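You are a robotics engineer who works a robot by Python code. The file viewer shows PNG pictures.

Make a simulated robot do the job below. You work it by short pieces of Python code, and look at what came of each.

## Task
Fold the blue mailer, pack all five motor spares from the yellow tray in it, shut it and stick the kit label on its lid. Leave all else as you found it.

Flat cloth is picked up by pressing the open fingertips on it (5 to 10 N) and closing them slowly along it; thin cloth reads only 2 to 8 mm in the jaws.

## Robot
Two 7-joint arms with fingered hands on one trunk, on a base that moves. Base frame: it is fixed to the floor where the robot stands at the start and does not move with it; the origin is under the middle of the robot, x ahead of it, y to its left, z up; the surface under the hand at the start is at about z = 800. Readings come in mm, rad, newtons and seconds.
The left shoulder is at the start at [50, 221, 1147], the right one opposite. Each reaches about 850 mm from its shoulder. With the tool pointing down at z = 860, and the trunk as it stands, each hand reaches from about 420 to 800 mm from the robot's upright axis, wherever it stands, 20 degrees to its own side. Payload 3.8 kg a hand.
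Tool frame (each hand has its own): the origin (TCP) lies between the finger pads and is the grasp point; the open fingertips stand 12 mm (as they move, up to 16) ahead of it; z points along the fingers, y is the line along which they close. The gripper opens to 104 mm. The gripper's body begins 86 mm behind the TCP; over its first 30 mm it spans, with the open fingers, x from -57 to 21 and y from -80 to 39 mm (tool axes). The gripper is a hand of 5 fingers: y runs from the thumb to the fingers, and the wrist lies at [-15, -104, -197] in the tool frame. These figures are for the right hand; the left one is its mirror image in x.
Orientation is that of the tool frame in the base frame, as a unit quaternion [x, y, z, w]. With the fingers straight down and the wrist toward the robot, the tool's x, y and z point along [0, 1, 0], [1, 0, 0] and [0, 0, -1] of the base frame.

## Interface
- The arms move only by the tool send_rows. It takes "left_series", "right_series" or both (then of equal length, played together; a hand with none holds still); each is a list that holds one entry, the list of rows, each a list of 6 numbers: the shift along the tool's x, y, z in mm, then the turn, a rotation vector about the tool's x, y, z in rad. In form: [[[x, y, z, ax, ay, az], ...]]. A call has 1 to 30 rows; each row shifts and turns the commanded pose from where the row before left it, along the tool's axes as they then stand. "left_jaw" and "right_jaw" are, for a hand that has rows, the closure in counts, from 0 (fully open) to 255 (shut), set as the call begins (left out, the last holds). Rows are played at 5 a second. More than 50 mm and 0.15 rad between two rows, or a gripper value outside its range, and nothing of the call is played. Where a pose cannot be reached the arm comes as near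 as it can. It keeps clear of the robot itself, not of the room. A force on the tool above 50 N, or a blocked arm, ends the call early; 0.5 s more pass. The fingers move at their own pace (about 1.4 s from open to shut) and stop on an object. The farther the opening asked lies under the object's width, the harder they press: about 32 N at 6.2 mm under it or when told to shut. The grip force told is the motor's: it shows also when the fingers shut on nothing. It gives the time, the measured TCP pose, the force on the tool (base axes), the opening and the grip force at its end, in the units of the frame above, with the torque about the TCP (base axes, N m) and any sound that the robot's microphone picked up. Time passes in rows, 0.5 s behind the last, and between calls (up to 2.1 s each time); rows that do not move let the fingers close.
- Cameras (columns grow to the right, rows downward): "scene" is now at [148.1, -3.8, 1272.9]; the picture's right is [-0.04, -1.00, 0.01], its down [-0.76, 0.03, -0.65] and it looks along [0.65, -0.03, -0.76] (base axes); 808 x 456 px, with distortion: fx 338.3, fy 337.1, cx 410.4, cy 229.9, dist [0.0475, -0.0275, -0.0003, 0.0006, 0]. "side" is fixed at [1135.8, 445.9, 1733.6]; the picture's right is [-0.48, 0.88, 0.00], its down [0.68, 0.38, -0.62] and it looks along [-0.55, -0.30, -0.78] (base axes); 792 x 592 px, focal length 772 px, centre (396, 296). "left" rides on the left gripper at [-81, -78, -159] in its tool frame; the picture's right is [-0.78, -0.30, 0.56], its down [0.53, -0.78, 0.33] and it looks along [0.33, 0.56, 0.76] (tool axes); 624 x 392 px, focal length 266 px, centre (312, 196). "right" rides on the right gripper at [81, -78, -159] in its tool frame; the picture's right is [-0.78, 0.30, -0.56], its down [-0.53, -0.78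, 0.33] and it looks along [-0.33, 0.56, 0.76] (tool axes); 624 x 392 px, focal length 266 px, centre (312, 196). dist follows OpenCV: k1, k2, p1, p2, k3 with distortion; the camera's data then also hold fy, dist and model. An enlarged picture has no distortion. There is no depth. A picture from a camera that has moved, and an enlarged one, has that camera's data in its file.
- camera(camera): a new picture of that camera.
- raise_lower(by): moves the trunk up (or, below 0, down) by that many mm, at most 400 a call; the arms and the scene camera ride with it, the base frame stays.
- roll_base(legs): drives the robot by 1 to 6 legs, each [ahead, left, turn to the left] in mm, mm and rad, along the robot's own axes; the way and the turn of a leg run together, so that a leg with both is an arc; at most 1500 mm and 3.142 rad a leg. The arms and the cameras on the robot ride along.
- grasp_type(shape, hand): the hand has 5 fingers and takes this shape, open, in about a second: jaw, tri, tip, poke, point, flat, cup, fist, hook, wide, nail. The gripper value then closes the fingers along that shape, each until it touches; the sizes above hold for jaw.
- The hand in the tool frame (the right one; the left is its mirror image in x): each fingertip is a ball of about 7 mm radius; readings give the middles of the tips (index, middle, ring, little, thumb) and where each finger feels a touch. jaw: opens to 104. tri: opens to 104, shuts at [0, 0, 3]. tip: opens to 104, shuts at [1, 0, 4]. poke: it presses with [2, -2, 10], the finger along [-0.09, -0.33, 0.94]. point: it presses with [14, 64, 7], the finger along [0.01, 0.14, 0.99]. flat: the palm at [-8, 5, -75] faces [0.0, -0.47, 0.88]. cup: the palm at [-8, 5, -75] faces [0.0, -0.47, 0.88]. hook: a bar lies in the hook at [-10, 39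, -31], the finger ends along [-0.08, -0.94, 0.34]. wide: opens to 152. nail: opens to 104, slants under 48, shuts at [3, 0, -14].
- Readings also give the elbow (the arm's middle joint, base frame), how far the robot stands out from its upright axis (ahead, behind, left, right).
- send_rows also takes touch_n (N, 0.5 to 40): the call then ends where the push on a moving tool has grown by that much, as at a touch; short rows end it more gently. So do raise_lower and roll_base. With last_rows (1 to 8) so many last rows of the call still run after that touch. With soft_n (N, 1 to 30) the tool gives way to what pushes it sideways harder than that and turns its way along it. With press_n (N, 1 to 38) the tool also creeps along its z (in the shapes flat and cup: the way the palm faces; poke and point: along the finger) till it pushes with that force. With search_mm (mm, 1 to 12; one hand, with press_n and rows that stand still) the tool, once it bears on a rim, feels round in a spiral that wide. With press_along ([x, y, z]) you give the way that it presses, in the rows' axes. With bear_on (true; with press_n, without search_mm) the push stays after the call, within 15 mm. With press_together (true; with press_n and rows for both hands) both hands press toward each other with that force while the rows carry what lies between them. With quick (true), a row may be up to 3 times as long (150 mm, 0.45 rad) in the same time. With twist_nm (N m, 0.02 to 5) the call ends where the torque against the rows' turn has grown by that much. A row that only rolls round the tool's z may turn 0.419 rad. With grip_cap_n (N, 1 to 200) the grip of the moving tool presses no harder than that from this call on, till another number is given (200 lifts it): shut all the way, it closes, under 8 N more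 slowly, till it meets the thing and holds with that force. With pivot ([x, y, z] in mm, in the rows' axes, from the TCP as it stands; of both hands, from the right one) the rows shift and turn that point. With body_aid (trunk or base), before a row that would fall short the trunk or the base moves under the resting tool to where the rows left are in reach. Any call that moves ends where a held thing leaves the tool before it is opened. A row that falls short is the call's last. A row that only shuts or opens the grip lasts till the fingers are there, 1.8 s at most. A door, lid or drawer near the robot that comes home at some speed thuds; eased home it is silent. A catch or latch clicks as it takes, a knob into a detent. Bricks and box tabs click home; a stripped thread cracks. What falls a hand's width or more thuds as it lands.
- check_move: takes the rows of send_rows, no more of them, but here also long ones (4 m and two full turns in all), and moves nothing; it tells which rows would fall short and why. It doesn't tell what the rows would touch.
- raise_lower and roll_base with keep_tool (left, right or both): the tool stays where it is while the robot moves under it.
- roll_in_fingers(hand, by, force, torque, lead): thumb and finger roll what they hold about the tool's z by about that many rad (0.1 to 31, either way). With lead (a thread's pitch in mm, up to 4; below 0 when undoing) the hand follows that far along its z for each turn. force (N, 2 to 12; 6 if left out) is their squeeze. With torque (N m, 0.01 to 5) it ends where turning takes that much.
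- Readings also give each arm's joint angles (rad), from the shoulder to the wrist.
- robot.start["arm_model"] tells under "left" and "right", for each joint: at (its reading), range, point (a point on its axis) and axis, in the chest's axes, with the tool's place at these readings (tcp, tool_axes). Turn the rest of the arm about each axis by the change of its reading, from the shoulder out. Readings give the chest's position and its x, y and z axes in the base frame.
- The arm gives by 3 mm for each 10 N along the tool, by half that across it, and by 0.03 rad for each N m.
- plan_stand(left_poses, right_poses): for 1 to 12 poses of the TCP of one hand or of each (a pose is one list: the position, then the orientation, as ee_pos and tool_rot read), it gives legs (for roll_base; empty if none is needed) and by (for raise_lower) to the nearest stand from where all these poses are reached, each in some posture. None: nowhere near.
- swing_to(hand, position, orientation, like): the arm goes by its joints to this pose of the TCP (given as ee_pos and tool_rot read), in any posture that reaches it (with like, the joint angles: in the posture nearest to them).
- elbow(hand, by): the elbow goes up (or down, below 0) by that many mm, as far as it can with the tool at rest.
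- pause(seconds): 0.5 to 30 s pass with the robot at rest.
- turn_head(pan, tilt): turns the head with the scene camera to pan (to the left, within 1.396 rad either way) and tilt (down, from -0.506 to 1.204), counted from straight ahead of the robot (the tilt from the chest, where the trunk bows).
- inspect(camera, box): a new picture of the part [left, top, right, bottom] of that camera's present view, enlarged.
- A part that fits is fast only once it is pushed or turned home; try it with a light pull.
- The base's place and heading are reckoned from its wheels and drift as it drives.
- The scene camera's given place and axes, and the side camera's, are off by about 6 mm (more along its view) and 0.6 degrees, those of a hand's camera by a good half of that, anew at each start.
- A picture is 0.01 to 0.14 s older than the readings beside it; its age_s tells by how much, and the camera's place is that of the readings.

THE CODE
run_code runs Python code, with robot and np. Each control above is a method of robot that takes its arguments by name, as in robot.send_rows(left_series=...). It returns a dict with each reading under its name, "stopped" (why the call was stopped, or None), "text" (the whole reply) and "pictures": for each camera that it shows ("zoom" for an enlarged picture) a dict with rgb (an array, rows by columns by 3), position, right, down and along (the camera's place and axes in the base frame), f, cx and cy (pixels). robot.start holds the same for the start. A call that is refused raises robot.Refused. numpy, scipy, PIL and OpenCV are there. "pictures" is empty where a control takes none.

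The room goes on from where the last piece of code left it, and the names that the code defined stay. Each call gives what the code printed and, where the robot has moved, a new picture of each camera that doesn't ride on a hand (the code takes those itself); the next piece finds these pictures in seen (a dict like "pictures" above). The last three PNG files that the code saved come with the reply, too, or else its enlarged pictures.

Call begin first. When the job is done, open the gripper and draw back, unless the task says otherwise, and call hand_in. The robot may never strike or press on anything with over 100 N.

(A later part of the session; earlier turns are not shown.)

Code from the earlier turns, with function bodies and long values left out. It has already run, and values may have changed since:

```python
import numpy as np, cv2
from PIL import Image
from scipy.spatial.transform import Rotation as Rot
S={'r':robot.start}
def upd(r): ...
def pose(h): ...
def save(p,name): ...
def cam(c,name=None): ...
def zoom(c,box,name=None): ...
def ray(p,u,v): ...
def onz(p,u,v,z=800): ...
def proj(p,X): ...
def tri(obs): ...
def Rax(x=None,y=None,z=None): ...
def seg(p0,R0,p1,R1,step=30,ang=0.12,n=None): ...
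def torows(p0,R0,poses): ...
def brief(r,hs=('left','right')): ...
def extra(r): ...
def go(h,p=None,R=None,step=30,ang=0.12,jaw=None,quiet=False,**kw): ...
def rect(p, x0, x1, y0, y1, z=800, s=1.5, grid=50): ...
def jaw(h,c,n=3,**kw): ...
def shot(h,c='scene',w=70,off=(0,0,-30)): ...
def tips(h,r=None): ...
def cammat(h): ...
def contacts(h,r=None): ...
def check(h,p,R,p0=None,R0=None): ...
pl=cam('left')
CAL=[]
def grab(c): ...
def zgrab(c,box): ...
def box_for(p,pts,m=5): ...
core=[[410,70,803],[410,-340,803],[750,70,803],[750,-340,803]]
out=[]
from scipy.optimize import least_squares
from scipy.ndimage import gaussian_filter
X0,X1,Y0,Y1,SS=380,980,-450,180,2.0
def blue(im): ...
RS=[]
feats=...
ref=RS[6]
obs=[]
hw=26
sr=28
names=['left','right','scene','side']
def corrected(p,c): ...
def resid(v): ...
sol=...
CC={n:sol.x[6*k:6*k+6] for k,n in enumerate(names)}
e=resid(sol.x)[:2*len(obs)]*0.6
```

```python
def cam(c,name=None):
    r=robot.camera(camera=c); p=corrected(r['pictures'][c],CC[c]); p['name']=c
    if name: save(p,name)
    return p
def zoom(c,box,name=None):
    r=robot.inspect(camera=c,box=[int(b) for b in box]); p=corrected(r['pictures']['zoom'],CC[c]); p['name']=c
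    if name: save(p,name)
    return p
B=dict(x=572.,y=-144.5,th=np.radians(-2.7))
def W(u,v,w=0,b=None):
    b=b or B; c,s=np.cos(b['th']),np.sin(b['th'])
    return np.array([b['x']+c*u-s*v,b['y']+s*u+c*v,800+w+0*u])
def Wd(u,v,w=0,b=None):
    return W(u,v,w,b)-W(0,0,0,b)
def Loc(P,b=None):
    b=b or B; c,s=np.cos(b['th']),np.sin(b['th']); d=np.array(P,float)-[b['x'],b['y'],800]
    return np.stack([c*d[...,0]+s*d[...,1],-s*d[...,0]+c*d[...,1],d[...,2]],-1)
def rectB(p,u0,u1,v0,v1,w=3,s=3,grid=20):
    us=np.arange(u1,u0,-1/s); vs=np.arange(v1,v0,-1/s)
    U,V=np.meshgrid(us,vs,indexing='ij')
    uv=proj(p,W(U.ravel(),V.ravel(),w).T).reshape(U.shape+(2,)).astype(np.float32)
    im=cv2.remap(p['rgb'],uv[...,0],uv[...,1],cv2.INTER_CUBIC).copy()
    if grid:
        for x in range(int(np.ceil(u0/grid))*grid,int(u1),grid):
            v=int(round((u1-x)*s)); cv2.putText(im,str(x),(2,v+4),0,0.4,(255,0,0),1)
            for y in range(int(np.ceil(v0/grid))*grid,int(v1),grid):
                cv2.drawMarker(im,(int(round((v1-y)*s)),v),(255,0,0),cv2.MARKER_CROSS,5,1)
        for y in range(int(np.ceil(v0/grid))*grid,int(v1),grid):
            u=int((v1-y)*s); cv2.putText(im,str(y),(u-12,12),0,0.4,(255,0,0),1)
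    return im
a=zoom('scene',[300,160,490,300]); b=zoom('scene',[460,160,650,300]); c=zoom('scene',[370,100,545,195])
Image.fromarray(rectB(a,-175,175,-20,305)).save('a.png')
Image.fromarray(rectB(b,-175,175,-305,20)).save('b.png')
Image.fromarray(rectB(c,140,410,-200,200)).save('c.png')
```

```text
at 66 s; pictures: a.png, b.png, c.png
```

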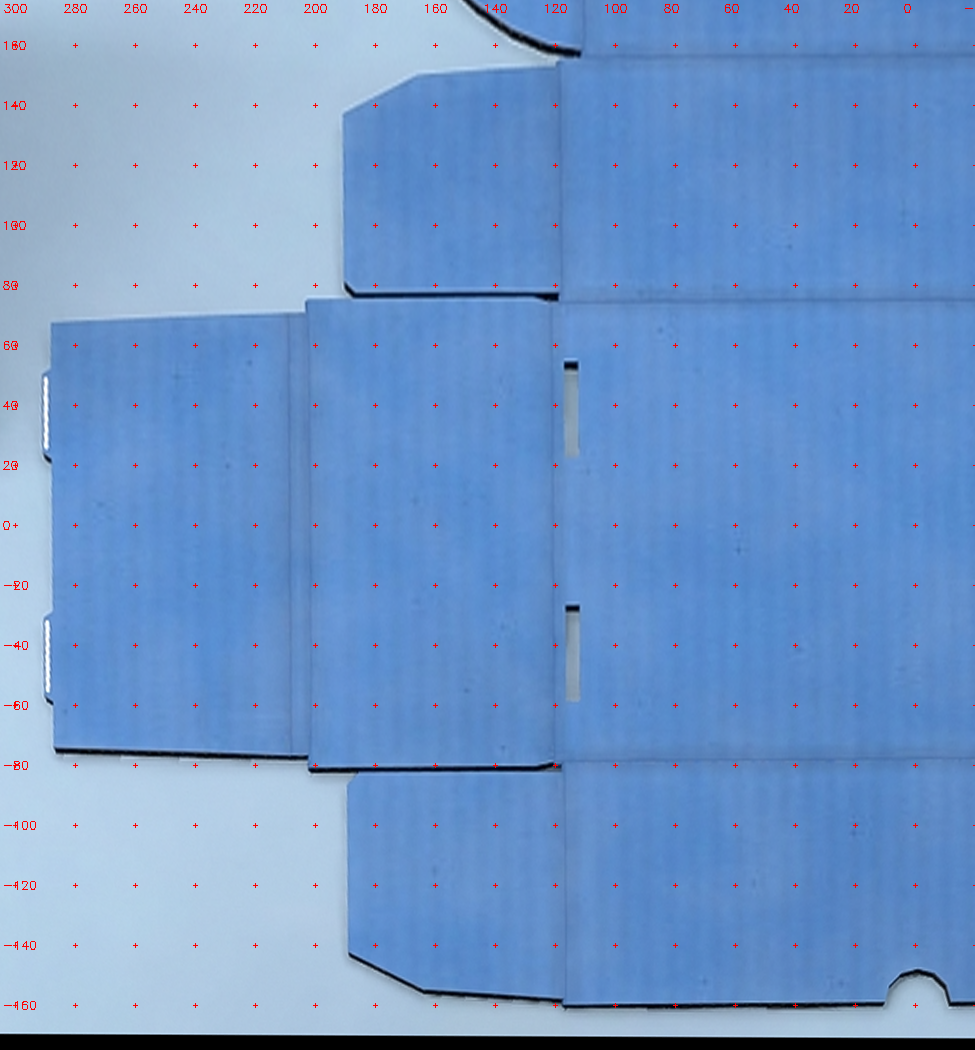

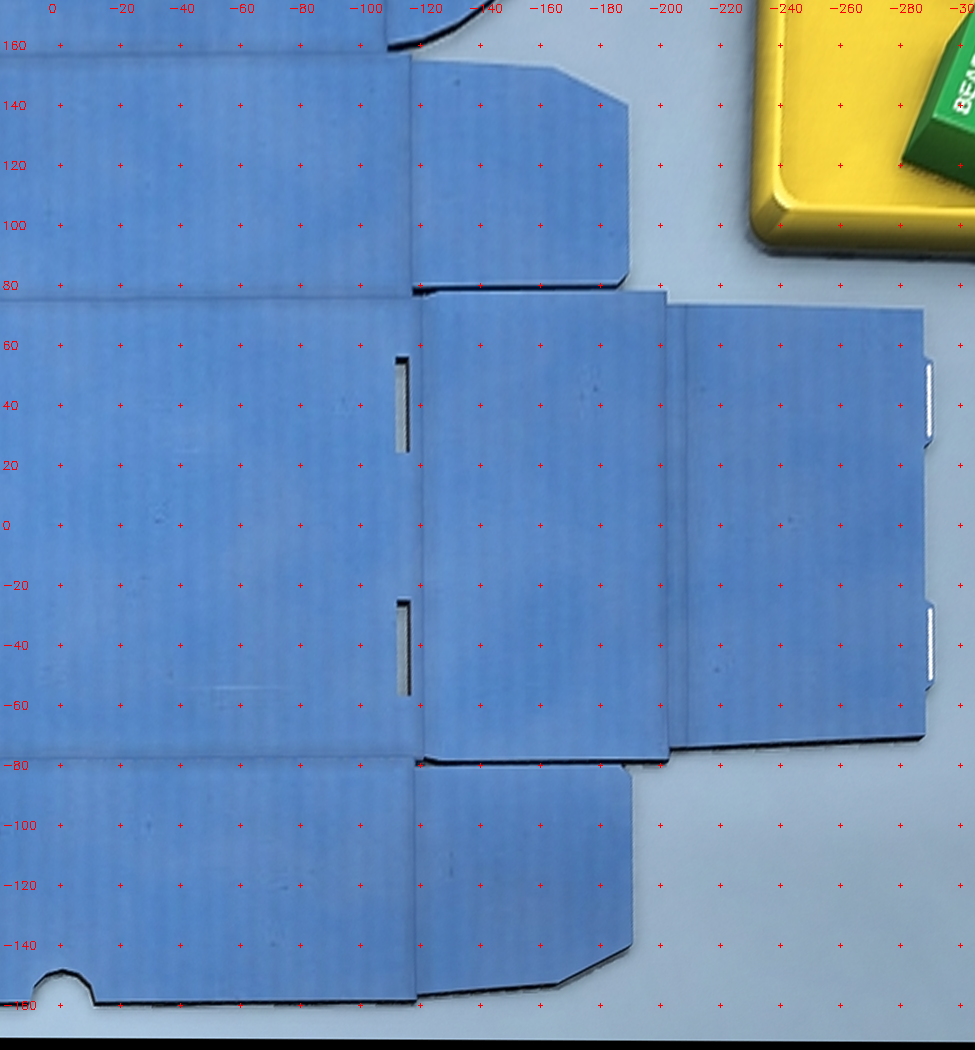

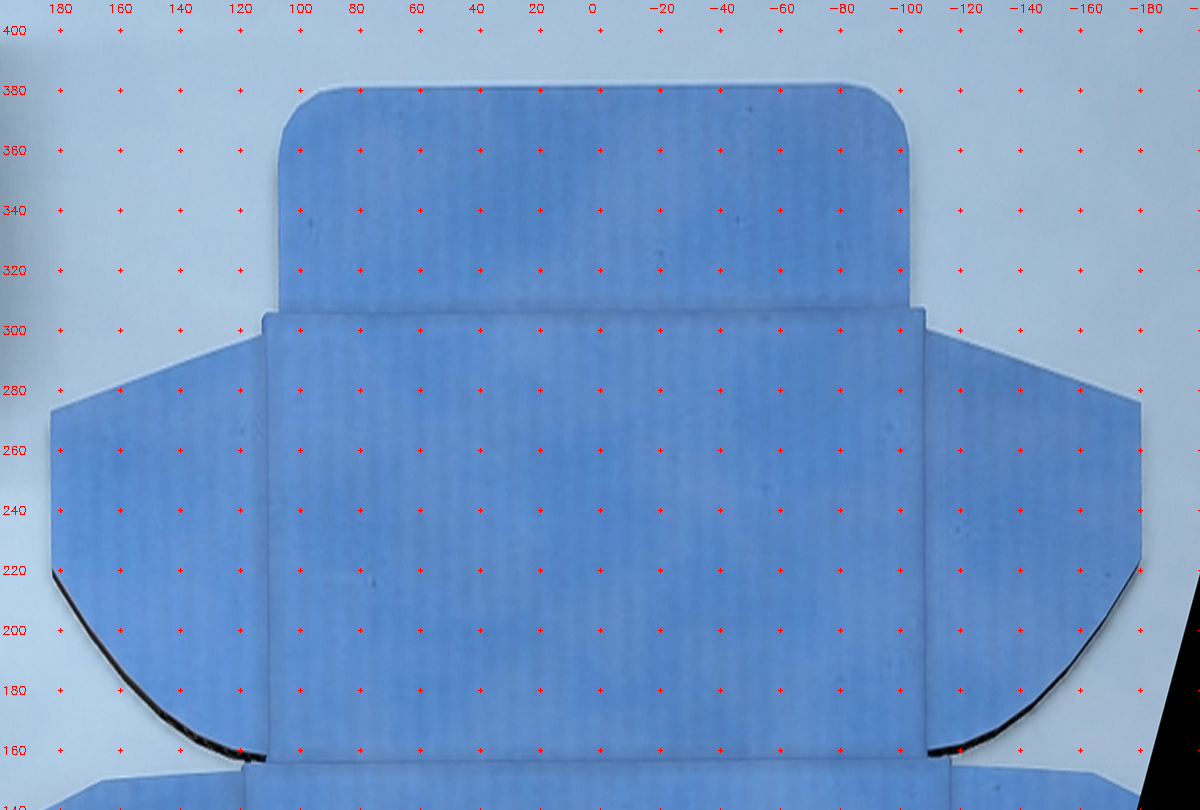

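```python
B=dict(x=571.,y=-144.5,th=np.radians(-2.4))
A0=dict(f=0,b=0,efl=0,efr=0,ebl=0,ebr=0,sl=0,sr=0,tl=0,tr=0,il=0,ir=0,lid=0,dl=0,dr=0,tuck=0)
HZ=1.5
def hinge(pt,ax,deg):
    T=np.eye(4);R=Rot.from_rotvec(np.array(ax,float)*np.radians(deg)).as_matrix();T[:3,:3]=R;pt=np.array(list(pt)+[HZ],float);T[:3,3]=pt-R@pt;return T
def frames(A):
    A={**A0,**A};T={'base':np.eye(4)}
    T['f']=hinge([-76.5,0],[0,1,0],A['f']);T['b']=hinge([76.5,0],[0,-1,0],A['b'])
    T['lid']=T['b']@hinge([157.5,0],[0,-1,0],A['lid']);T['tuck']=T['lid']@hinge([307.5,0],[0,-1,0],A['tuck'])
    for n,s in(('l',1),('r',-1)):
        T['ef'+n]=T['f']@hinge([0,117.5*s],[s,0,0],A['ef'+n]);T['eb'+n]=T['b']@hinge([0,117.5*s],[s,0,0],A['eb'+n])
        T['s'+n]=hinge([0,120.5*s],[s,0,0],A['s'+n]);T['t'+n]=T['s'+n]@hinge([0,202*s],[s,0,0],A['t'+n]);T['i'+n]=T['t'+n]@hinge([0,208.5*s],[s,0,0],A['i'+n])
        T['d'+n]=T['lid']@hinge([0,109.5*s],[s,0,0],A['d'+n])
    return T
POLY={'base':[(-76.5,-120.5),(-76.5,120.5),(76.5,120.5),(76.5,-120.5)],
'f':[(-76.5,-117.5),(-157,-117.5),(-157,-10),(-150,-7),(-147,0),(-150,7),(-157,10),(-157,117.5),(-76.5,117.5)],
'b':[(76.5,-117.5),(157.5,-117.5),(157.5,117.5),(76.5,117.5)],
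'lid':[(157.5,-109.5),(307.5,-109.5),(307.5,109.5),(157.5,109.5)],
'tuck':[(307.5,-105),(362,-105),(376,-99),(382.5,-85),(382.5,85),(376,99),(362,105),(307.5,105)]}
for n,s in(('l',1),('r',-1)):
    for e,k in(('f',-1),('b',1)):
        POLY['e'+e+n]=[(k*a,s*b) for a,b in[(79.5,117.5),(79.5,186),(83,189.5),(139.5,189.5),(152.5,165),(155,117.5)]]
    POLY['s'+n]=[(a,s*b) for a,b in[(-78,120.5),(-78,202),(78,202),(78,120.5)]]
    POLY['t'+n]=[(a,s*b) for a,b in[(-73.5,202),(-73.5,208.5),(73.5,208.5),(73.5,202)]]
    POLY['i'+n]=[(a,s*b) for a,b in[(-73.5,208.5),(-71,287.5),(-55,287.5),(-54,290.5),(-27,290.5),(-26,287.5),(26,287.5),(27,290.5),(54,290.5),(55,287.5),(71,287.5),(73.5,208.5)]]
    POLY['d'+n]=[(a,s*b) for a,b in[(160,109.5),(162,122),(171,140),(188,159),(222,181.5),(275,181.5),(300,109.5)]]
def PL(panel,pts,A,w=HZ):
    T=frames(A)[panel];pts=np.atleast_2d(np.array(pts,float))
    if pts.shape[1]==2: pts=np.c_[pts,np.full(len(pts),w)]
    return pts@T[:3,:3].T+T[:3,3]
def PW(panel,pts,A,w=HZ,b=None):
    L=PL(panel,pts,A,w);return W(L[:,0],L[:,1],L[:,2],b).T
def overlay(p,A,name=None,only=None,col=(255,60,0),b=None,w=HZ):
    im=p['rgb'].copy()
    for k,poly in POLY.items():
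        if only and k not in only: continue
        P=PW(k,poly,A,w,b); P=np.vstack([P,P[:1]])
        D=np.vstack([np.linspace(P[i],P[i+1],4) for i in range(len(P)-1)])
        if ((D-p['position'])@p['along']).min()<10: continue
        cv2.polylines(im,[np.clip(proj(p,D)*16,-1e6,1e6).astype(np.int32)],False,col,1,cv2.LINE_AA,4)
    if name: Image.fromarray(im).save(name)
    return im
ps=cam('scene');pd=cam('side')
print('legs',onz(ps,600,422,0).round(),onz(ps,168,428,0).round(),onz(ps,100,428,0).round())
print('board bottom',onz(ps,304,213).round(),onz(ps,62,235).round(),'top right',tri([(ps,271,35),(pd,358,354)]))
print('table edge',onz(ps,400,335).round(),onz(ps,700,331).round(),'back',onz(ps,400,94).round(),'right',onz(ps,800,262).round())
print('disp',onz(ps,315,138).round(),onz(ps,364,137).round())
print('tray',[onz(ps,*q,812).round() for q in[(578,183),(701,184),(550,118),(652,118)]])
overlay(zoom('scene',[290,90,690,310]),{},'a.png',w=3)
overlay(zoom('side',[0,165,440,505]),{},'b.png',w=3)
```

```text
legs [ 369. -654.   -0.] [429. 764.   0.] [440. 985.   0.]
board bottom [609. 175. 800.] [574. 597. 800.] top right (array([ 757.04364907,  187.89529177, 1063.42112689]), array([0.1, 0.1]))
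table edge [352.  -2. 800.] [ 337. -444.  800.] back [1068.  -28.  800.] right [ 449. -694.  800.]
disp [861. 185. 800.] [861.  67. 800.]
tray [array([ 656., -380.,  812.]), array([ 640., -627.,  812.]), array([ 903., -402.,  812.]), array([ 888., -656.,  812.])]
at 66 s; pictures: a.png, b.png
```

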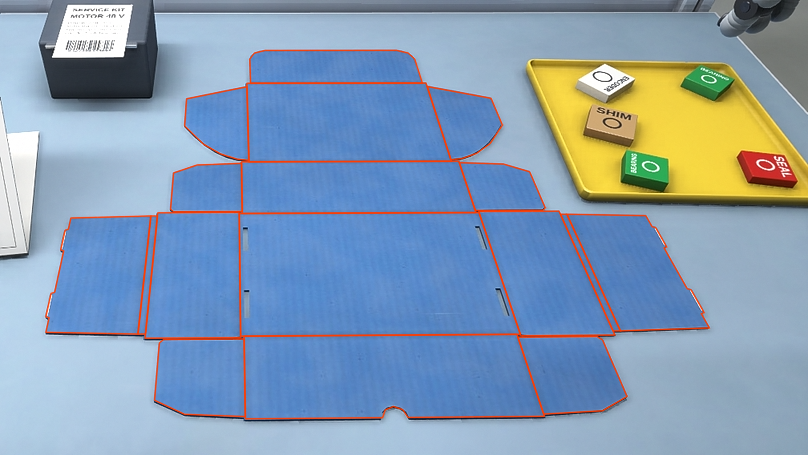

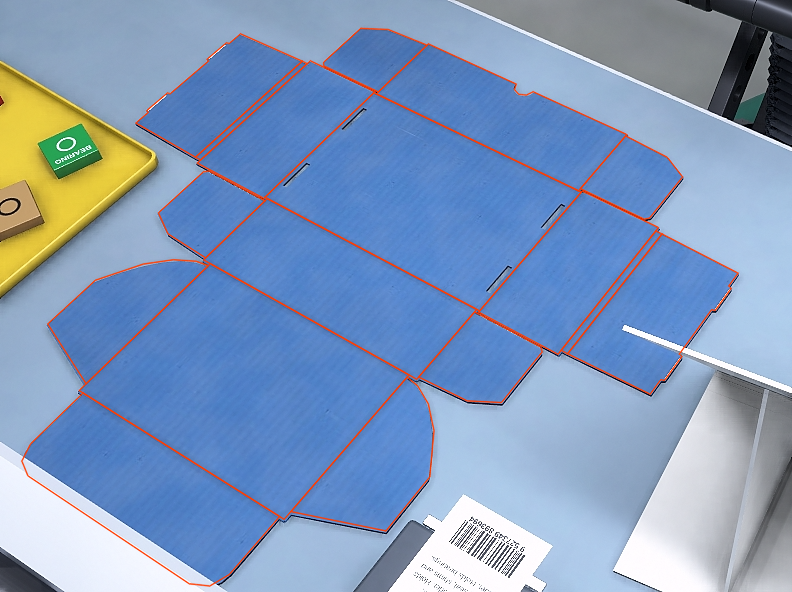

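```python
r=upd(robot.roll_base(legs=[[0,-135,0]])); brief(r); extra(r); print(r['robot x, y, heading'])
r=upd(robot.turn_head(pan=0,tilt=0.80))
def zB(c,pts=None,m=6):
    p=cam(c)
    if pts is None: pts=[W(-165,295,0),W(-165,-295,0),W(160,-295,0),W(160,295,0),W(200,0,100)]
    return zoom(c,box_for(p,pts,m))
zs=zB('scene'); overlay(zs,{},'a.png',w=3)
Image.fromarray(rectB(zs,-175,175,-305,305,s=2)).save('b.png')
```

```text
t=67.9 stop=None
 left p=[449.2, 58.0, 1080.2] q=[0.802, 0.598, -0.001, 0.0] F=[-0.5, 0.0, 0.0] w=0.0 g=0.1
 right p=[448.9, -469.7, 1079.2] q=[0.599, 0.801, -0.001, 0.0] F=[0.0, 0.0, 0.2] w=103.6 g=0.2
[3.1, -140.1, -0.004]
at 69 s; pictures: scene, side, a.png, b.png
```

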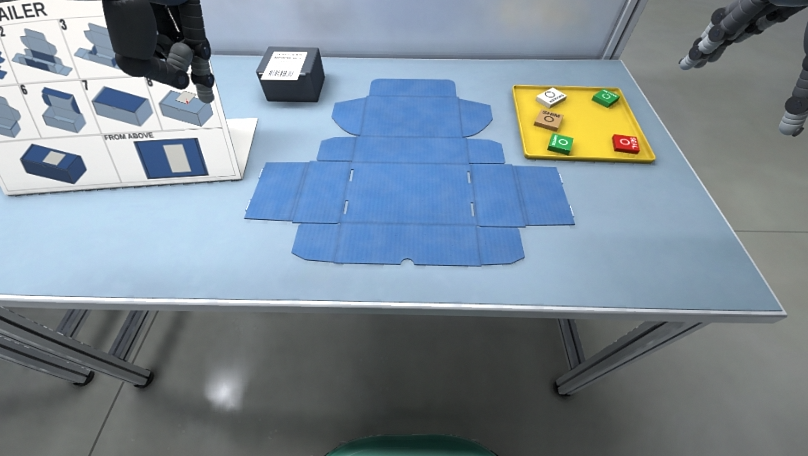

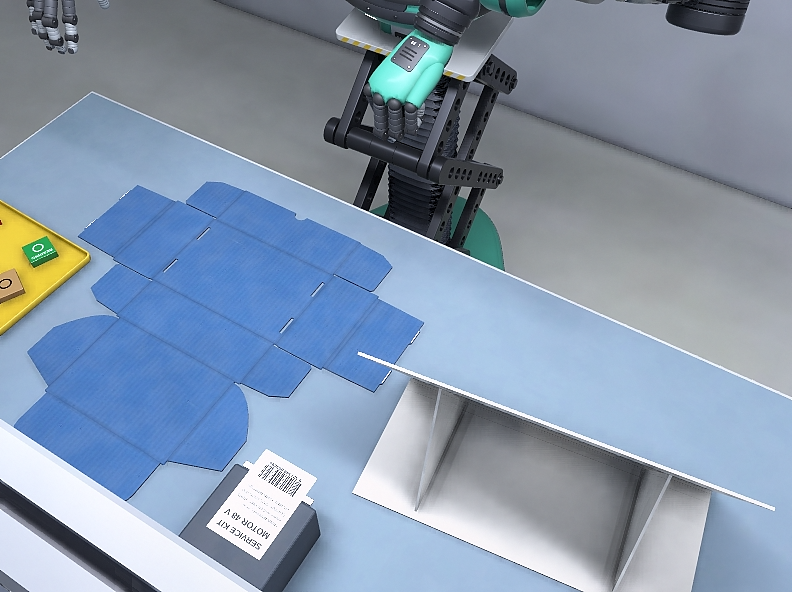

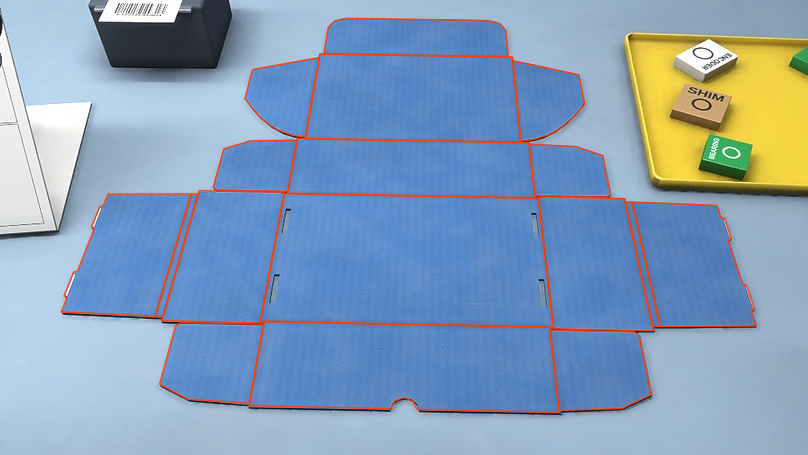

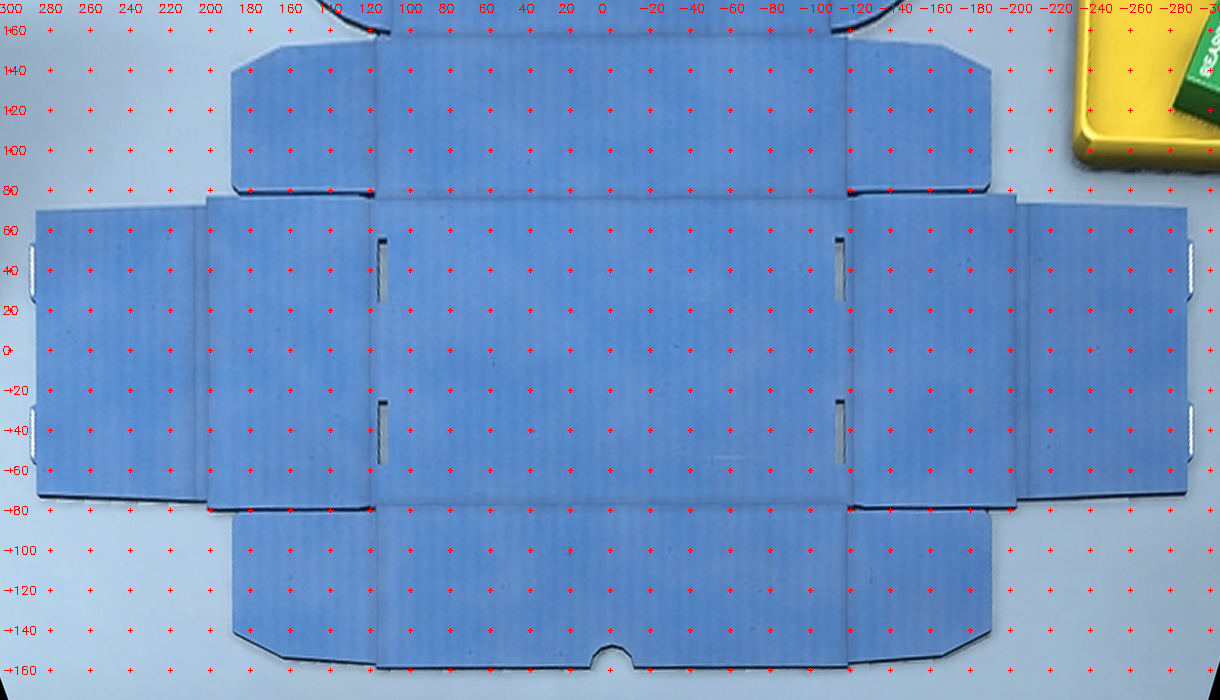

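```python
def RB(x=None,y=None,z=None):
    f=lambda a: None if a is None else Wd(*[float(t) for t in a])
    return Rax(f(x),f(y),f(z))
def shape(h,s):
    return upd(robot.grasp_type(shape=s,hand=h))
def press(h,n,rows=5,**kw):
    r=upd(robot.send_rows(**{h+'_series':[[[0]*6]*rows]},press_n=n,**kw)); brief(r,[h]); return r
def lt(h): 
    c=contacts(h)
    print(h,'tips',Loc(tips(h)).round(1).tolist(),'touch',None if c is None else [None if k is None else Loc(k).round(1).tolist() for k in c])
shape('left','jaw'); shape('right','nail')
RH=RB(y=[0,-1,0],z=[0,0,-1])
go('left',W(25,45,120),RH,quiet=True)
go('left',W(25,45,22),RH)
go('left',W(25,45,5),RH,step=3,touch_n=3); lt('left')
press('left',14,8,bear_on=True); lt('left')
t=np.radians(12)
RN=RB(y=[np.cos(t),0,np.sin(t)],z=[np.sin(t),0,-np.cos(t)])
go('right',W(-145,-80,120),RN,jaw=145)
go('right',W(-145,-80,25),RN); lt('right'); print(S['r']['right_fingertips'])
pr=cam('right','a.png')
```

```text
t=75.9 stop=None
 left p=[597.8, -102.3, 821.5] q=[1.0, -0.021, 0.003, -0.001] F=[0.1, -0.1, 0.8] w=98.9 g=0.0
  > left joints allow a turn about the tool's z of: [0.349, -0.698]
t=77.6 stop=stopped in row 5 (left hand): the force on the tool changed by as much as was asked; the commanded pose now lies on the row's line, as far along as the tool got
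 left p=[598.3, -101.3, 814.8] q=[1.0, -0.02, 0.003, 0.001] F=[0.8, 0.3, 1.2] w=99.0 g=0.0
  > left_touch: [-, [7.6, 62.2, 11.9], -, -, -]
  > left joints allow a turn about the tool's z of: [0.175, -0.698]
  > stopped in row 5 (left hand): the force on the tool changed by as much as was asked; the commanded pose now lies on the row's line, as far along as the tool got
left tips [[19.3, -14.5, 11.8], [37.0, -14.7, 10.7], [53.3, -16.2, 14.7], [67.9, -9.8, 32.1], [25.7, 104.0, 12.5]] touch [None, [33.3, -17.9, 3.1], None, None, None]
t=79.7 stop=None
 left p=[597.7, -100.9, 813.9] q=[1.0, -0.02, 0.006, 0.013] F=[-0.3, 4.7, 14.3] w=99.0 g=0.0
left tips [[18.7, -14.2, 12.2], [36.4, -14.4, 11.3], [52.7, -15.9, 15.4], [67.1, -9.0, 32.7], [24.3, 104.4, 10.5]] touch [None, [34.0, -16.2, 3.6], None, None, [25.0, 104.7, 3.8]]
t=82.4 stop=None
 right p=[419.9, -218.8, 921.0] q=[0.719, 0.687, 0.072, 0.077] F=[-0.7, -0.4, 0.0] w=45.5 g=0.1
  > left_still pressing with: 14
  > left_touch: [-, [7.6, 62.2, 11.5], -, -, [-4.2, -60.5, 9.3]]
  > right joints allow a turn about the tool's z of: [0.349, -1.222]
t=84.6 stop=None
 right p=[423.3, -218.5, 848.1] q=[0.718, 0.688, 0.075, 0.074] F=[0.3, -0.2, 1.1] w=45.6 g=0.0
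  > left_still pressing with: 14
  > left_touch: [-, [8.7, 63.0, 11.4], -, -, [0.2, -60.3, 7.8]]
  > right hand out of reach, approached as far as the arm can: row 4 (row 4: joint 1, 2 at its end (1 is at the shoulder); short by 20.0 mm and 0.0 rad)
  > right joints allow a turn about the tool's z of: [0.0, -1.396]
right tips [[-118.2, -78.5, 68.6], [-158.3, -89.8, 93.0], [-163.1, -105.1, 100.9], [-165.5, -117.5, 107.4], [-176.7, -78.5, 57.3]] touch None
[[1.7, 30.0, -14.5], [-9.4, -4.1, -46.9], [-24.7, -7.1, -55.7], [-37.0, -8.1, -62.6], [1.7, -29.6, -15.7]]
at 85 s; pictures: scene, side, a.png
```

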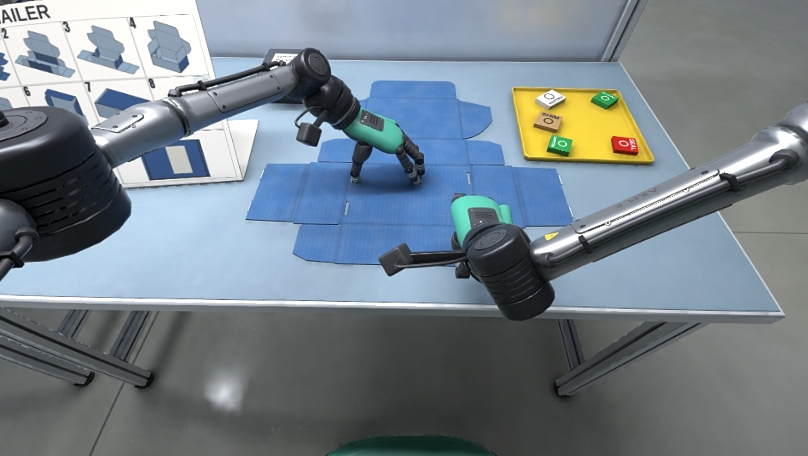

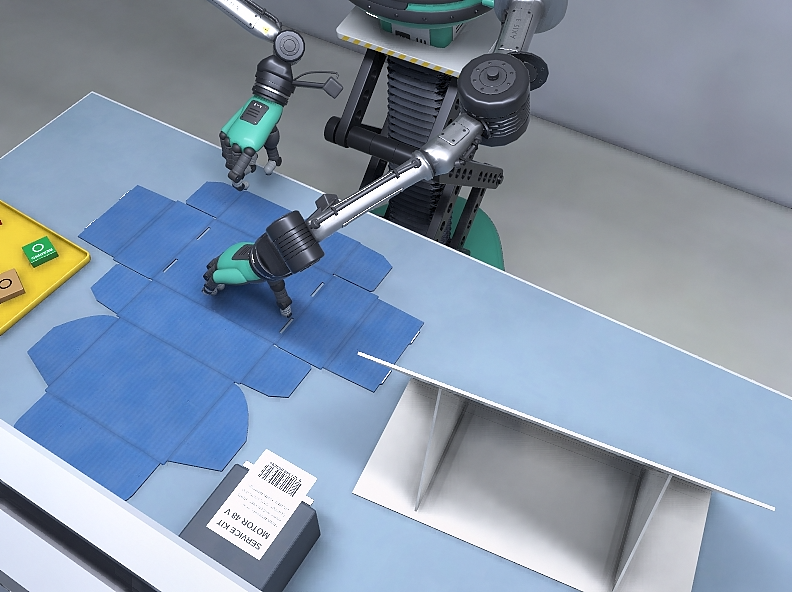

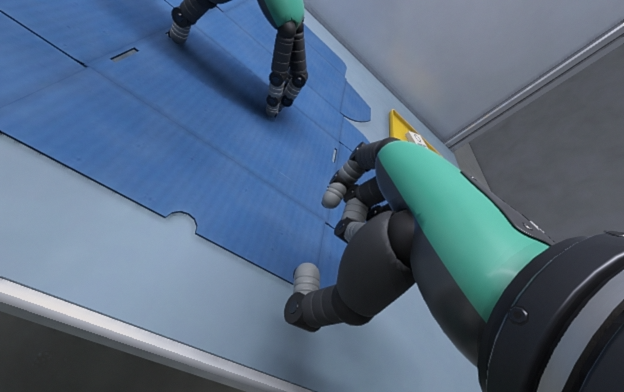

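```python
AM=robot.start['arm_model']
def fk(h,q,r=None,chest=None):
    r=r or S['r']; m=AM[h]; R=np.eye(3); t=np.zeros(3); pts=[]
    for i in range(7):
        a=np.array(m['axis'][i]);a=a/np.linalg.norm(a);p=np.array(m['point'][i]); pts.append(R@p+t)
        Ri=Rot.from_rotvec(a*(q[i]-m['at'][i])).as_matrix(); ti=p-Ri@p
        t=R@ti+t; R=R@Ri
    C=np.array(r['chest axes']).T; c=np.array(r['chest position']) if chest is None else chest
    return C@(R@np.array(m['tcp'])+t)+c, Rot.from_matrix(C@R@np.array(m['tool_axes']).T), np.array(pts)@C.T+c
def ik(h,p,R,q0,chest=None,wq=0.0):
    lo,hi=np.array(AM[h]['range']).T; q0=np.clip(q0,lo+0.02,hi-0.02); mid=(lo+hi)/2
    def f(q):
        P,Q,_=fk(h,q,chest=chest); return np.r_[(P-p)/1.,(Q*R.inv()).as_rotvec()*200,(q-q0)*0.5,wq*((q-mid)/(hi-lo)*2)**5]
    s=least_squares(f,q0,bounds=(lo+0.01,hi-0.01),max_nfev=60); e=f(s.x)
    return s.x,np.linalg.norm(e[:3]),np.linalg.norm(e[3:6])/200,np.minimum(s.x-lo,hi-s.x).min()
for h in('left','right'):
    q=S['r'][h+'_joint angles']; P,Q,pts=fk(h,q); print(h,q,P.round(1),pose(h)[0],(Q*pose(h)[1].inv()).magnitude(),pts[3].round())
QN=np.array([0.976,0.298,-0.243,1.784,0.349,-1.885,0.307]);QE=np.array([1.843,0.932,-2.19,2.26,0.59,-0.827,1.307])
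for q0 in (QN,QE,(QN+QE)/2):
    for P in (W(-145,-80,-3),W(-100,-80,150)):
        s=ik('right',P,RN,q0,wq=3); print(s[0].round(2),np.round(s[1:],3),fk('right',s[0])[2][3].round())
```

```text
left [1.475, 0.318, -1.614, 0.838, 2.147, -1.077, -1.323] [ 596.7 -102.   812.2] [ 597.4 -102.4  813.3] 0.001797442254385226 [ 326.  145. 1085.]
right [-1.166, 2.564, 0.843, 2.339, 0.461, -1.351, 2.143] [ 422.1 -218.   847.4] [ 423.3 -218.5  848.1] 0.002373624143944125 [ 298. -501. 1201.]
[ 0.12  0.41 -0.69  2.24 -0.32 -1.37  0.84] [0.023 0.    0.273] [  64. -459.  876.]
[ 1.35  0.8  -1.33  2.3   0.52 -1.61  1.41] [0.033 0.    0.213] [ 258. -549. 1079.]
[ 1.12  0.8  -1.65  2.24  0.08 -1.47  1.64] [0.017 0.    0.273] [ 232. -548. 1026.]
[ 1.8   0.8  -1.76  2.3   0.67 -1.45  1.65] [0.027 0.    0.213] [ 268. -551. 1166.]
[ 0.74  0.77 -1.28  2.24 -0.05 -1.47  1.39] [0.018 0.    0.273] [ 182. -542.  967.]
[ 1.68  0.82 -1.64  2.3   0.63 -1.5   1.59] [0.028 0.    0.213] [ 266. -553. 1143.]
at 85 s; pictures: none, as the robot has not moved
```

```python
go('right',W(-130,-150,220),RN)
s=ik('right',W(-130,-150,220),RN,np.array([1.35,0.8,-1.33,2.3,0.52,-1.61,1.41]),wq=3); print(s)
try:
    r=upd(robot.swing_to(hand='right',position=W(-130,-150,220).tolist(),orientation=RN.as_quat().tolist(),like=s[0].tolist())); brief(r); extra(r); print(r['right_joint angles'])
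except robot.Refused as e: print('refused',e)
```

```text
t=89.2 stop=None
 right p=[433.1, -289.0, 1015.9] q=[0.717, 0.69, 0.07, 0.075] F=[-0.8, -0.1, 0.5] w=45.6 g=0.0
  > left_still pressing with: 14
  > left_touch: [-, [8.3, 61.5, 11.1], -, -, [-3.0, -61.8, 9.4]]
  > right joints allow a turn about the tool's z of: [1.396, -3.665]
(array([ 1.84889846,  1.13010502, -1.54812009,  2.49174437,  0.884202  ,
       -1.47366076,  1.42847263]), np.float64(0.11176049557181394), np.float64(0.0005208539865748892), np.float64(0.02152562634283095))
t=94.4 stop=None
 left p=[598.5, -103.6, 812.5] q=[1.0, -0.021, 0.004, 0.011] F=[-0.2, 2.2, 11.9] w=96.5 g=0.0
 right p=[434.4, -289.3, 1019.0] q=[0.719, 0.688, 0.073, 0.073] F=[-0.1, 0.6, 0.0] w=45.6 g=0.0
  > left_still pressing with: 14
  > left_touch: [-, [8.6, 61.7, 10.8], -, -, [-0.3, -58.0, 10.0]]
[1.777, 1.134, -1.471, 2.496, 0.878, -1.496, 1.412]
at 95 s; pictures: scene, side
```

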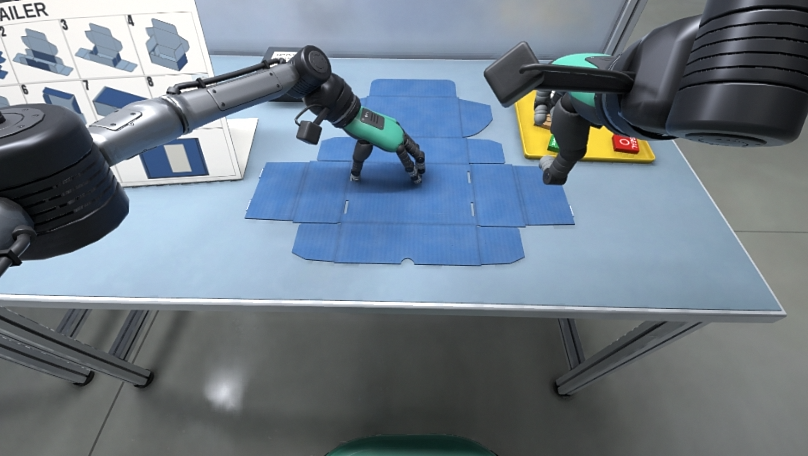

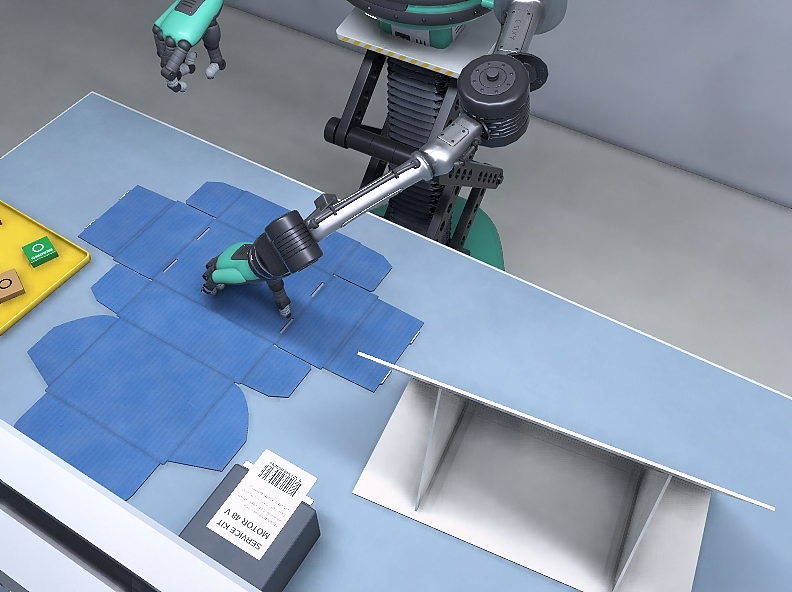

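```python
def extra(r):
    keys=set(robot.start.keys())
    for l in r['text'].split('\n'):
        k=l.split(':')[0]
        if k not in keys and 'joints allow a turn' not in k and not k.endswith('_touch') and l!=r['stopped']: print('  >',l)
go('right',W(-145,-80,100),RN,quiet=True)
go('right',W(-145,-80,15),RN); lt('right')
go('right',W(-145,-80,-10),RN,step=2,touch_n=2); lt('right'); print(S['r']['right_fingertips'],S['r'].get('right_touch'))
pr=cam('right','a.png'); zoom('right',[255,230,385,350],'b.png')
```

```text
t=98.1 stop=None
 right p=[423.8, -216.4, 813.6] q=[0.715, 0.691, 0.071, 0.078] F=[0.1, -0.5, 0.4] w=45.6 g=0.1
  > left_still pressing with: 14
right tips [[-117.8, -76.0, 34.1], [-157.8, -87.2, 58.7], [-162.5, -102.5, 66.7], [-164.8, -114.8, 73.3], [-176.3, -76.5, 22.7]] touch None
t=100.9 stop=stopped in row 10 (right hand): the force on the tool changed by as much as was asked; the commanded pose now lies on the row's line, as far along as the tool got
 right p=[423.7, -218.7, 800.3] q=[0.716, 0.69, 0.074, 0.076] F=[-0.2, -0.8, -0.4] w=45.6 g=0.0
  > left_still pressing with: 14
right tips [[-117.8, -78.5, 20.8], [-157.9, -89.8, 45.3], [-162.6, -105.2, 53.2], [-165.0, -117.5, 59.7], [-176.3, -78.8, 9.4]] touch None
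[[1.7, 30.0, -14.5], [-9.4, -4.1, -46.9], [-24.7, -7.1, -55.7], [-37.0, -8.1, -62.6], [1.7, -29.6, -15.7]] None
at 101 s; pictures: scene, side, a.png, b.png
```

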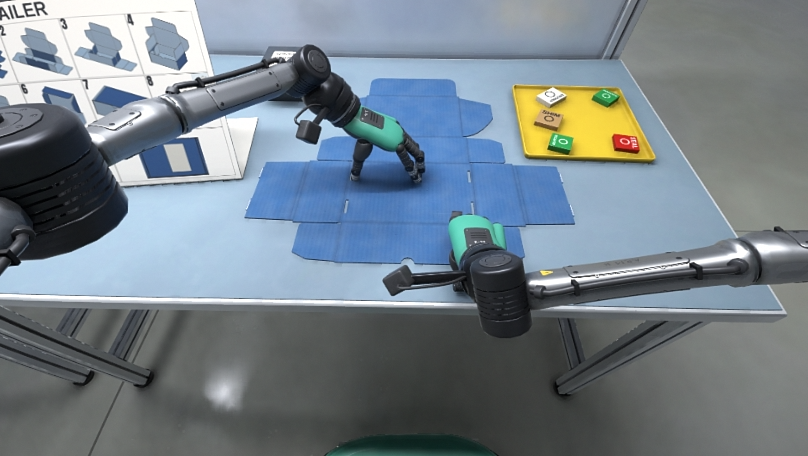

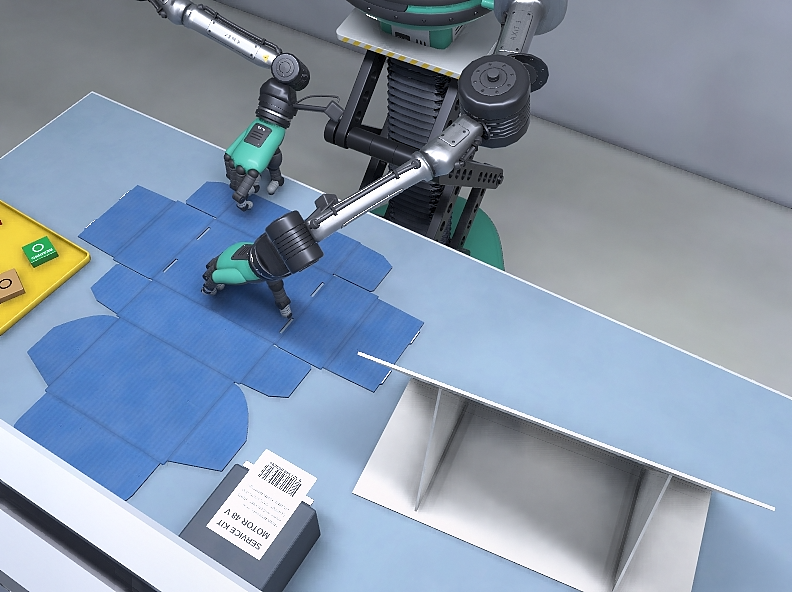

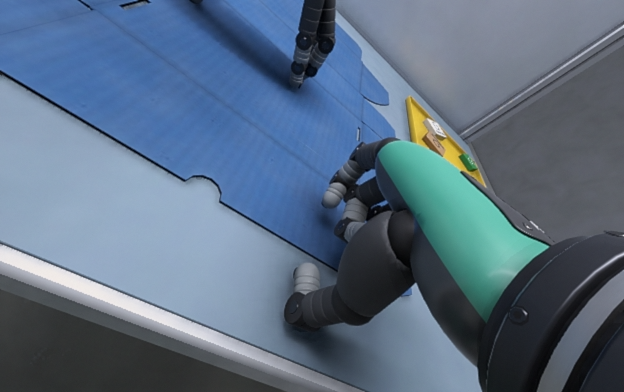

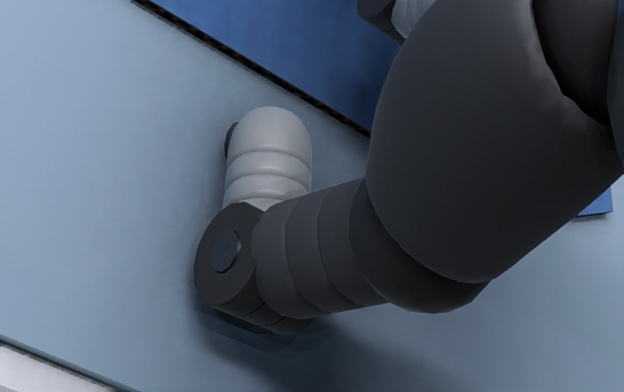

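```python
def slide(h,d,n,N=3,dirn=(0,0,-1),**kw):
    p,R=pose(h); row=list(R.inv().apply(np.array(d,float)/n))+[0,0,0]
    r=upd(robot.send_rows(**{h+'_series':[[[float(x) for x in row]]*n]},press_n=N,press_along=R.inv().apply(dirn).tolist(),**kw)); brief(r,[h]); extra(r); lt(h); return r
slide('right',Wd(0,0,0),4); print(S['r'].get('right_touch'))
slide('right',Wd(12,0,0),6); print(S['r'].get('right_touch'))
zoom('right',[255,230,385,350],'a.png')
slide('right',Wd(8,0,0),5); print(S['r'].get('right_touch'))
zoom('right',[255,230,385,350],'b.png')
```

```text
t=101.8 stop=None
 right p=[424.6, -218.9, 798.3] q=[0.718, 0.688, 0.074, 0.075] F=[-0.4, 0.1, 3.3] w=44.6 g=0.0
  > left_mean force: [0.26, 2.79, 14.7]
  > left_still pressing with: 14
  > right_mean force: [-0.49, 0.03, 2.91]
right tips [[-116.9, -78.8, 18.8], [-157.0, -90.0, 43.3], [-161.8, -105.3, 51.2], [-164.2, -117.6, 57.7], [-175.4, -78.8, 7.5]] touch [None, None, None, None, [-176.4, -83.5, -1.7]]
[None, None, None, None, [-3.0, -32.5, -7.0]]
t=103.5 stop=None
 right p=[435.6, -219.5, 799.7] q=[0.719, 0.687, 0.074, 0.075] F=[-1.8, 0.3, 1.6] w=45.5 g=0.1
  > left_still pressing with: 14
right tips [[-105.8, -79.1, 20.2], [-146.0, -90.1, 44.7], [-150.8, -105.4, 52.6], [-153.3, -117.7, 59.1], [-166.2, -79.9, 7.7]] touch [None, None, None, None, [-166.7, -82.8, -0.8]]
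[None, None, None, None, [-2.3, -33.9, -6.8]]
t=106.0 stop=None
 right p=[438.8, -219.8, 799.8] q=[0.718, 0.688, 0.072, 0.072] F=[-9.2, -0.5, 3.6] w=46.4 g=0.0
  > left_still pressing with: 14
right tips [[-102.5, -79.2, 20.1], [-142.5, -90.4, 44.9], [-147.2, -105.7, 52.8], [-149.6, -118.0, 59.3], [-161.5, -79.5, 7.6]] touch [None, None, None, None, [-159.3, -82.8, -0.9]]
[None, None, None, None, [-2.1, -29.8, -5.5]]
at 107 s; pictures: scene, side, a.png, b.png
```

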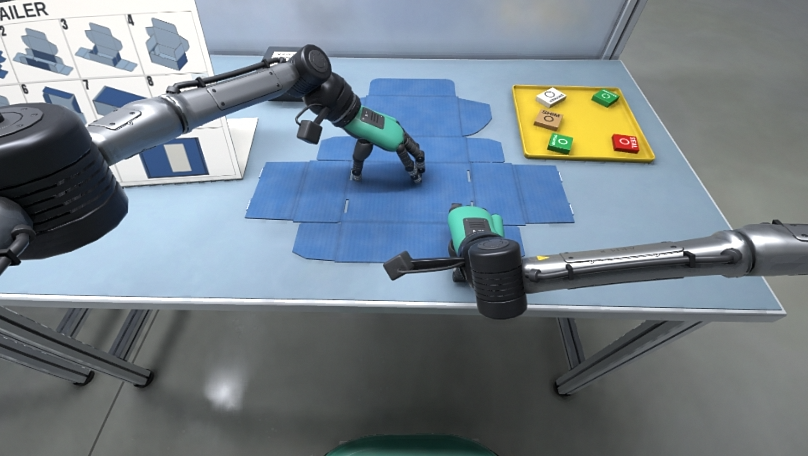

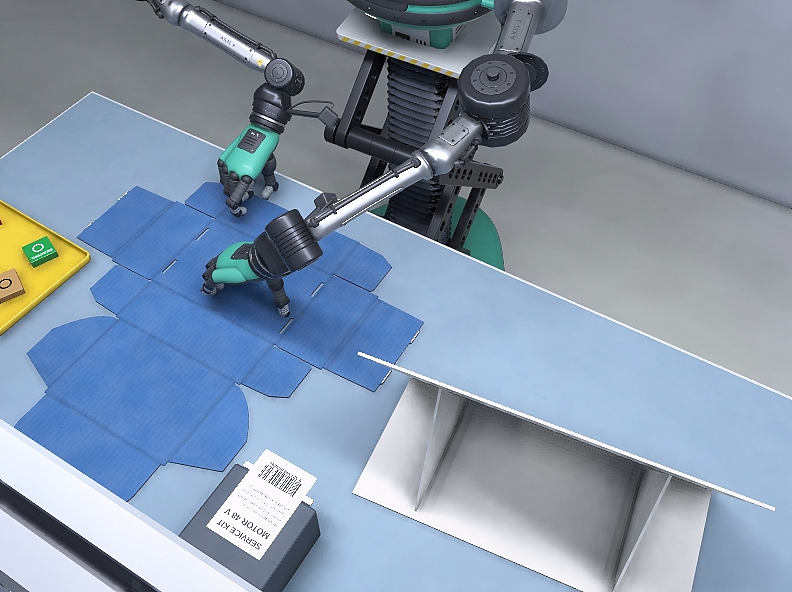

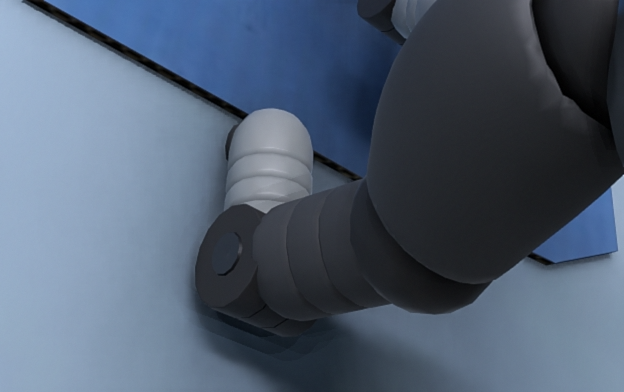

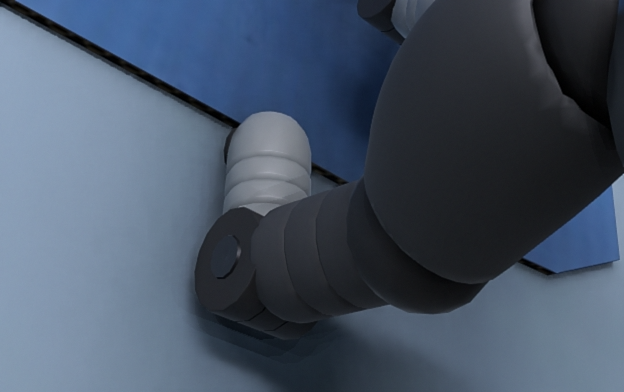

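```python
slide('right',Wd(0,0,6),6,N=5,dirn=Wd(1,0,0)); print(S['r'].get('right_touch'))
zoom('right',[255,230,385,350],'a.png')
cam('right','b.png')
```

```text
t=110.4 stop=None
 right p=[440.7, -219.9, 803.2] q=[0.719, 0.687, 0.073, 0.074] F=[-4.1, -0.8, -0.4] w=45.1 g=0.1
  > left_still pressing with: 14
right tips [[-100.7, -79.2, 23.6], [-140.8, -90.3, 48.2], [-145.6, -105.6, 56.1], [-148.0, -117.9, 62.6], [-159.3, -79.4, 11.7]] touch [None, None, None, None, [-153.9, -82.1, 4.3]]
[None, None, None, None, [-1.4, -26.1, -6.6]]
at 112 s; pictures: scene, side, a.png, b.png
```

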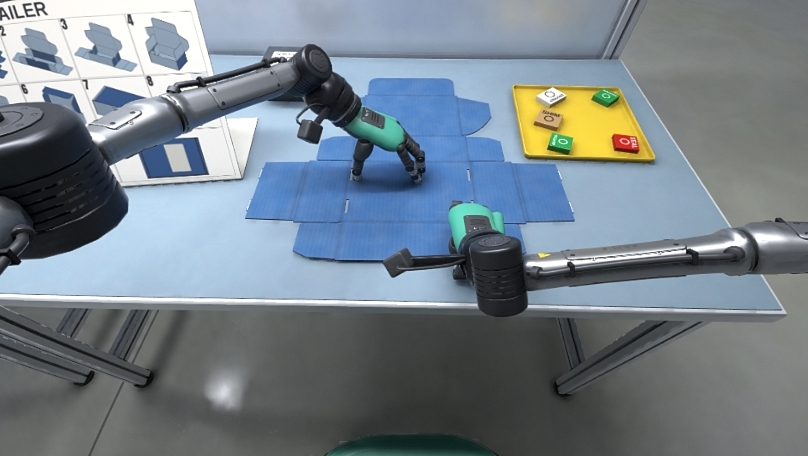

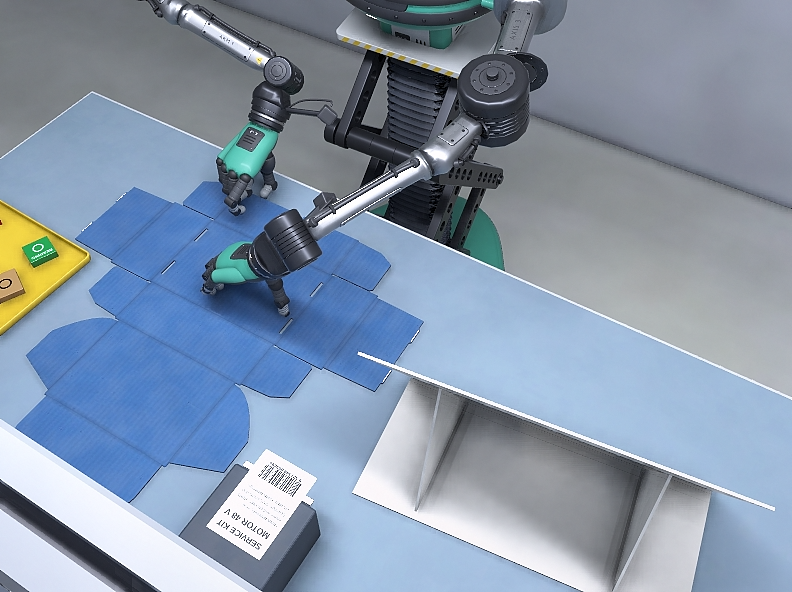

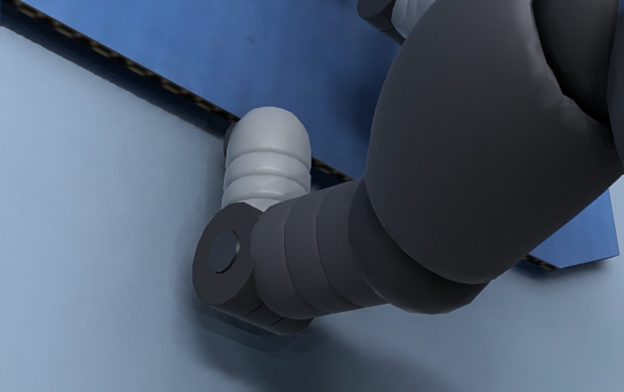

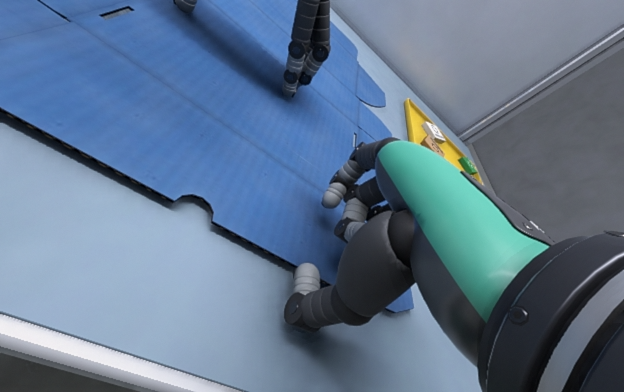

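```python
slide('right',Wd(1.5,0,15),6,N=3.5,dirn=Wd(1,0,0)); print(S['r'].get('right_touch'))
zoom('right',[255,230,385,350],'a.png')
slide('right',Wd(5,0,15),6,N=3.5,dirn=Wd(1,0,0)); print(S['r'].get('right_touch'))
cam('right','b.png')
```

```text
t=115.5 stop=None
 right p=[445.7, -221.7, 819.5] q=[0.719, 0.687, 0.074, 0.074] F=[0.4, 0.4, 0.3] w=45.0 g=0.1
  > left_still pressing with: 14
right tips [[-95.6, -80.9, 39.9], [-135.8, -91.9, 64.5], [-140.6, -107.3, 72.4], [-143.0, -119.6, 78.9], [-154.2, -81.0, 28.0]] touch None
None
t=118.2 stop=None
 right p=[457.9, -219.7, 836.7] q=[0.719, 0.687, 0.074, 0.074] F=[-0.2, 0.0, 1.1] w=45.0 g=0.0
  > left_still pressing with: 14
right tips [[-83.5, -78.3, 57.1], [-123.7, -89.4, 81.7], [-128.5, -104.8, 89.6], [-130.9, -117.1, 96.1], [-142.1, -78.5, 45.2]] touch None
None
at 119 s; pictures: scene, side, a.png, b.png
```

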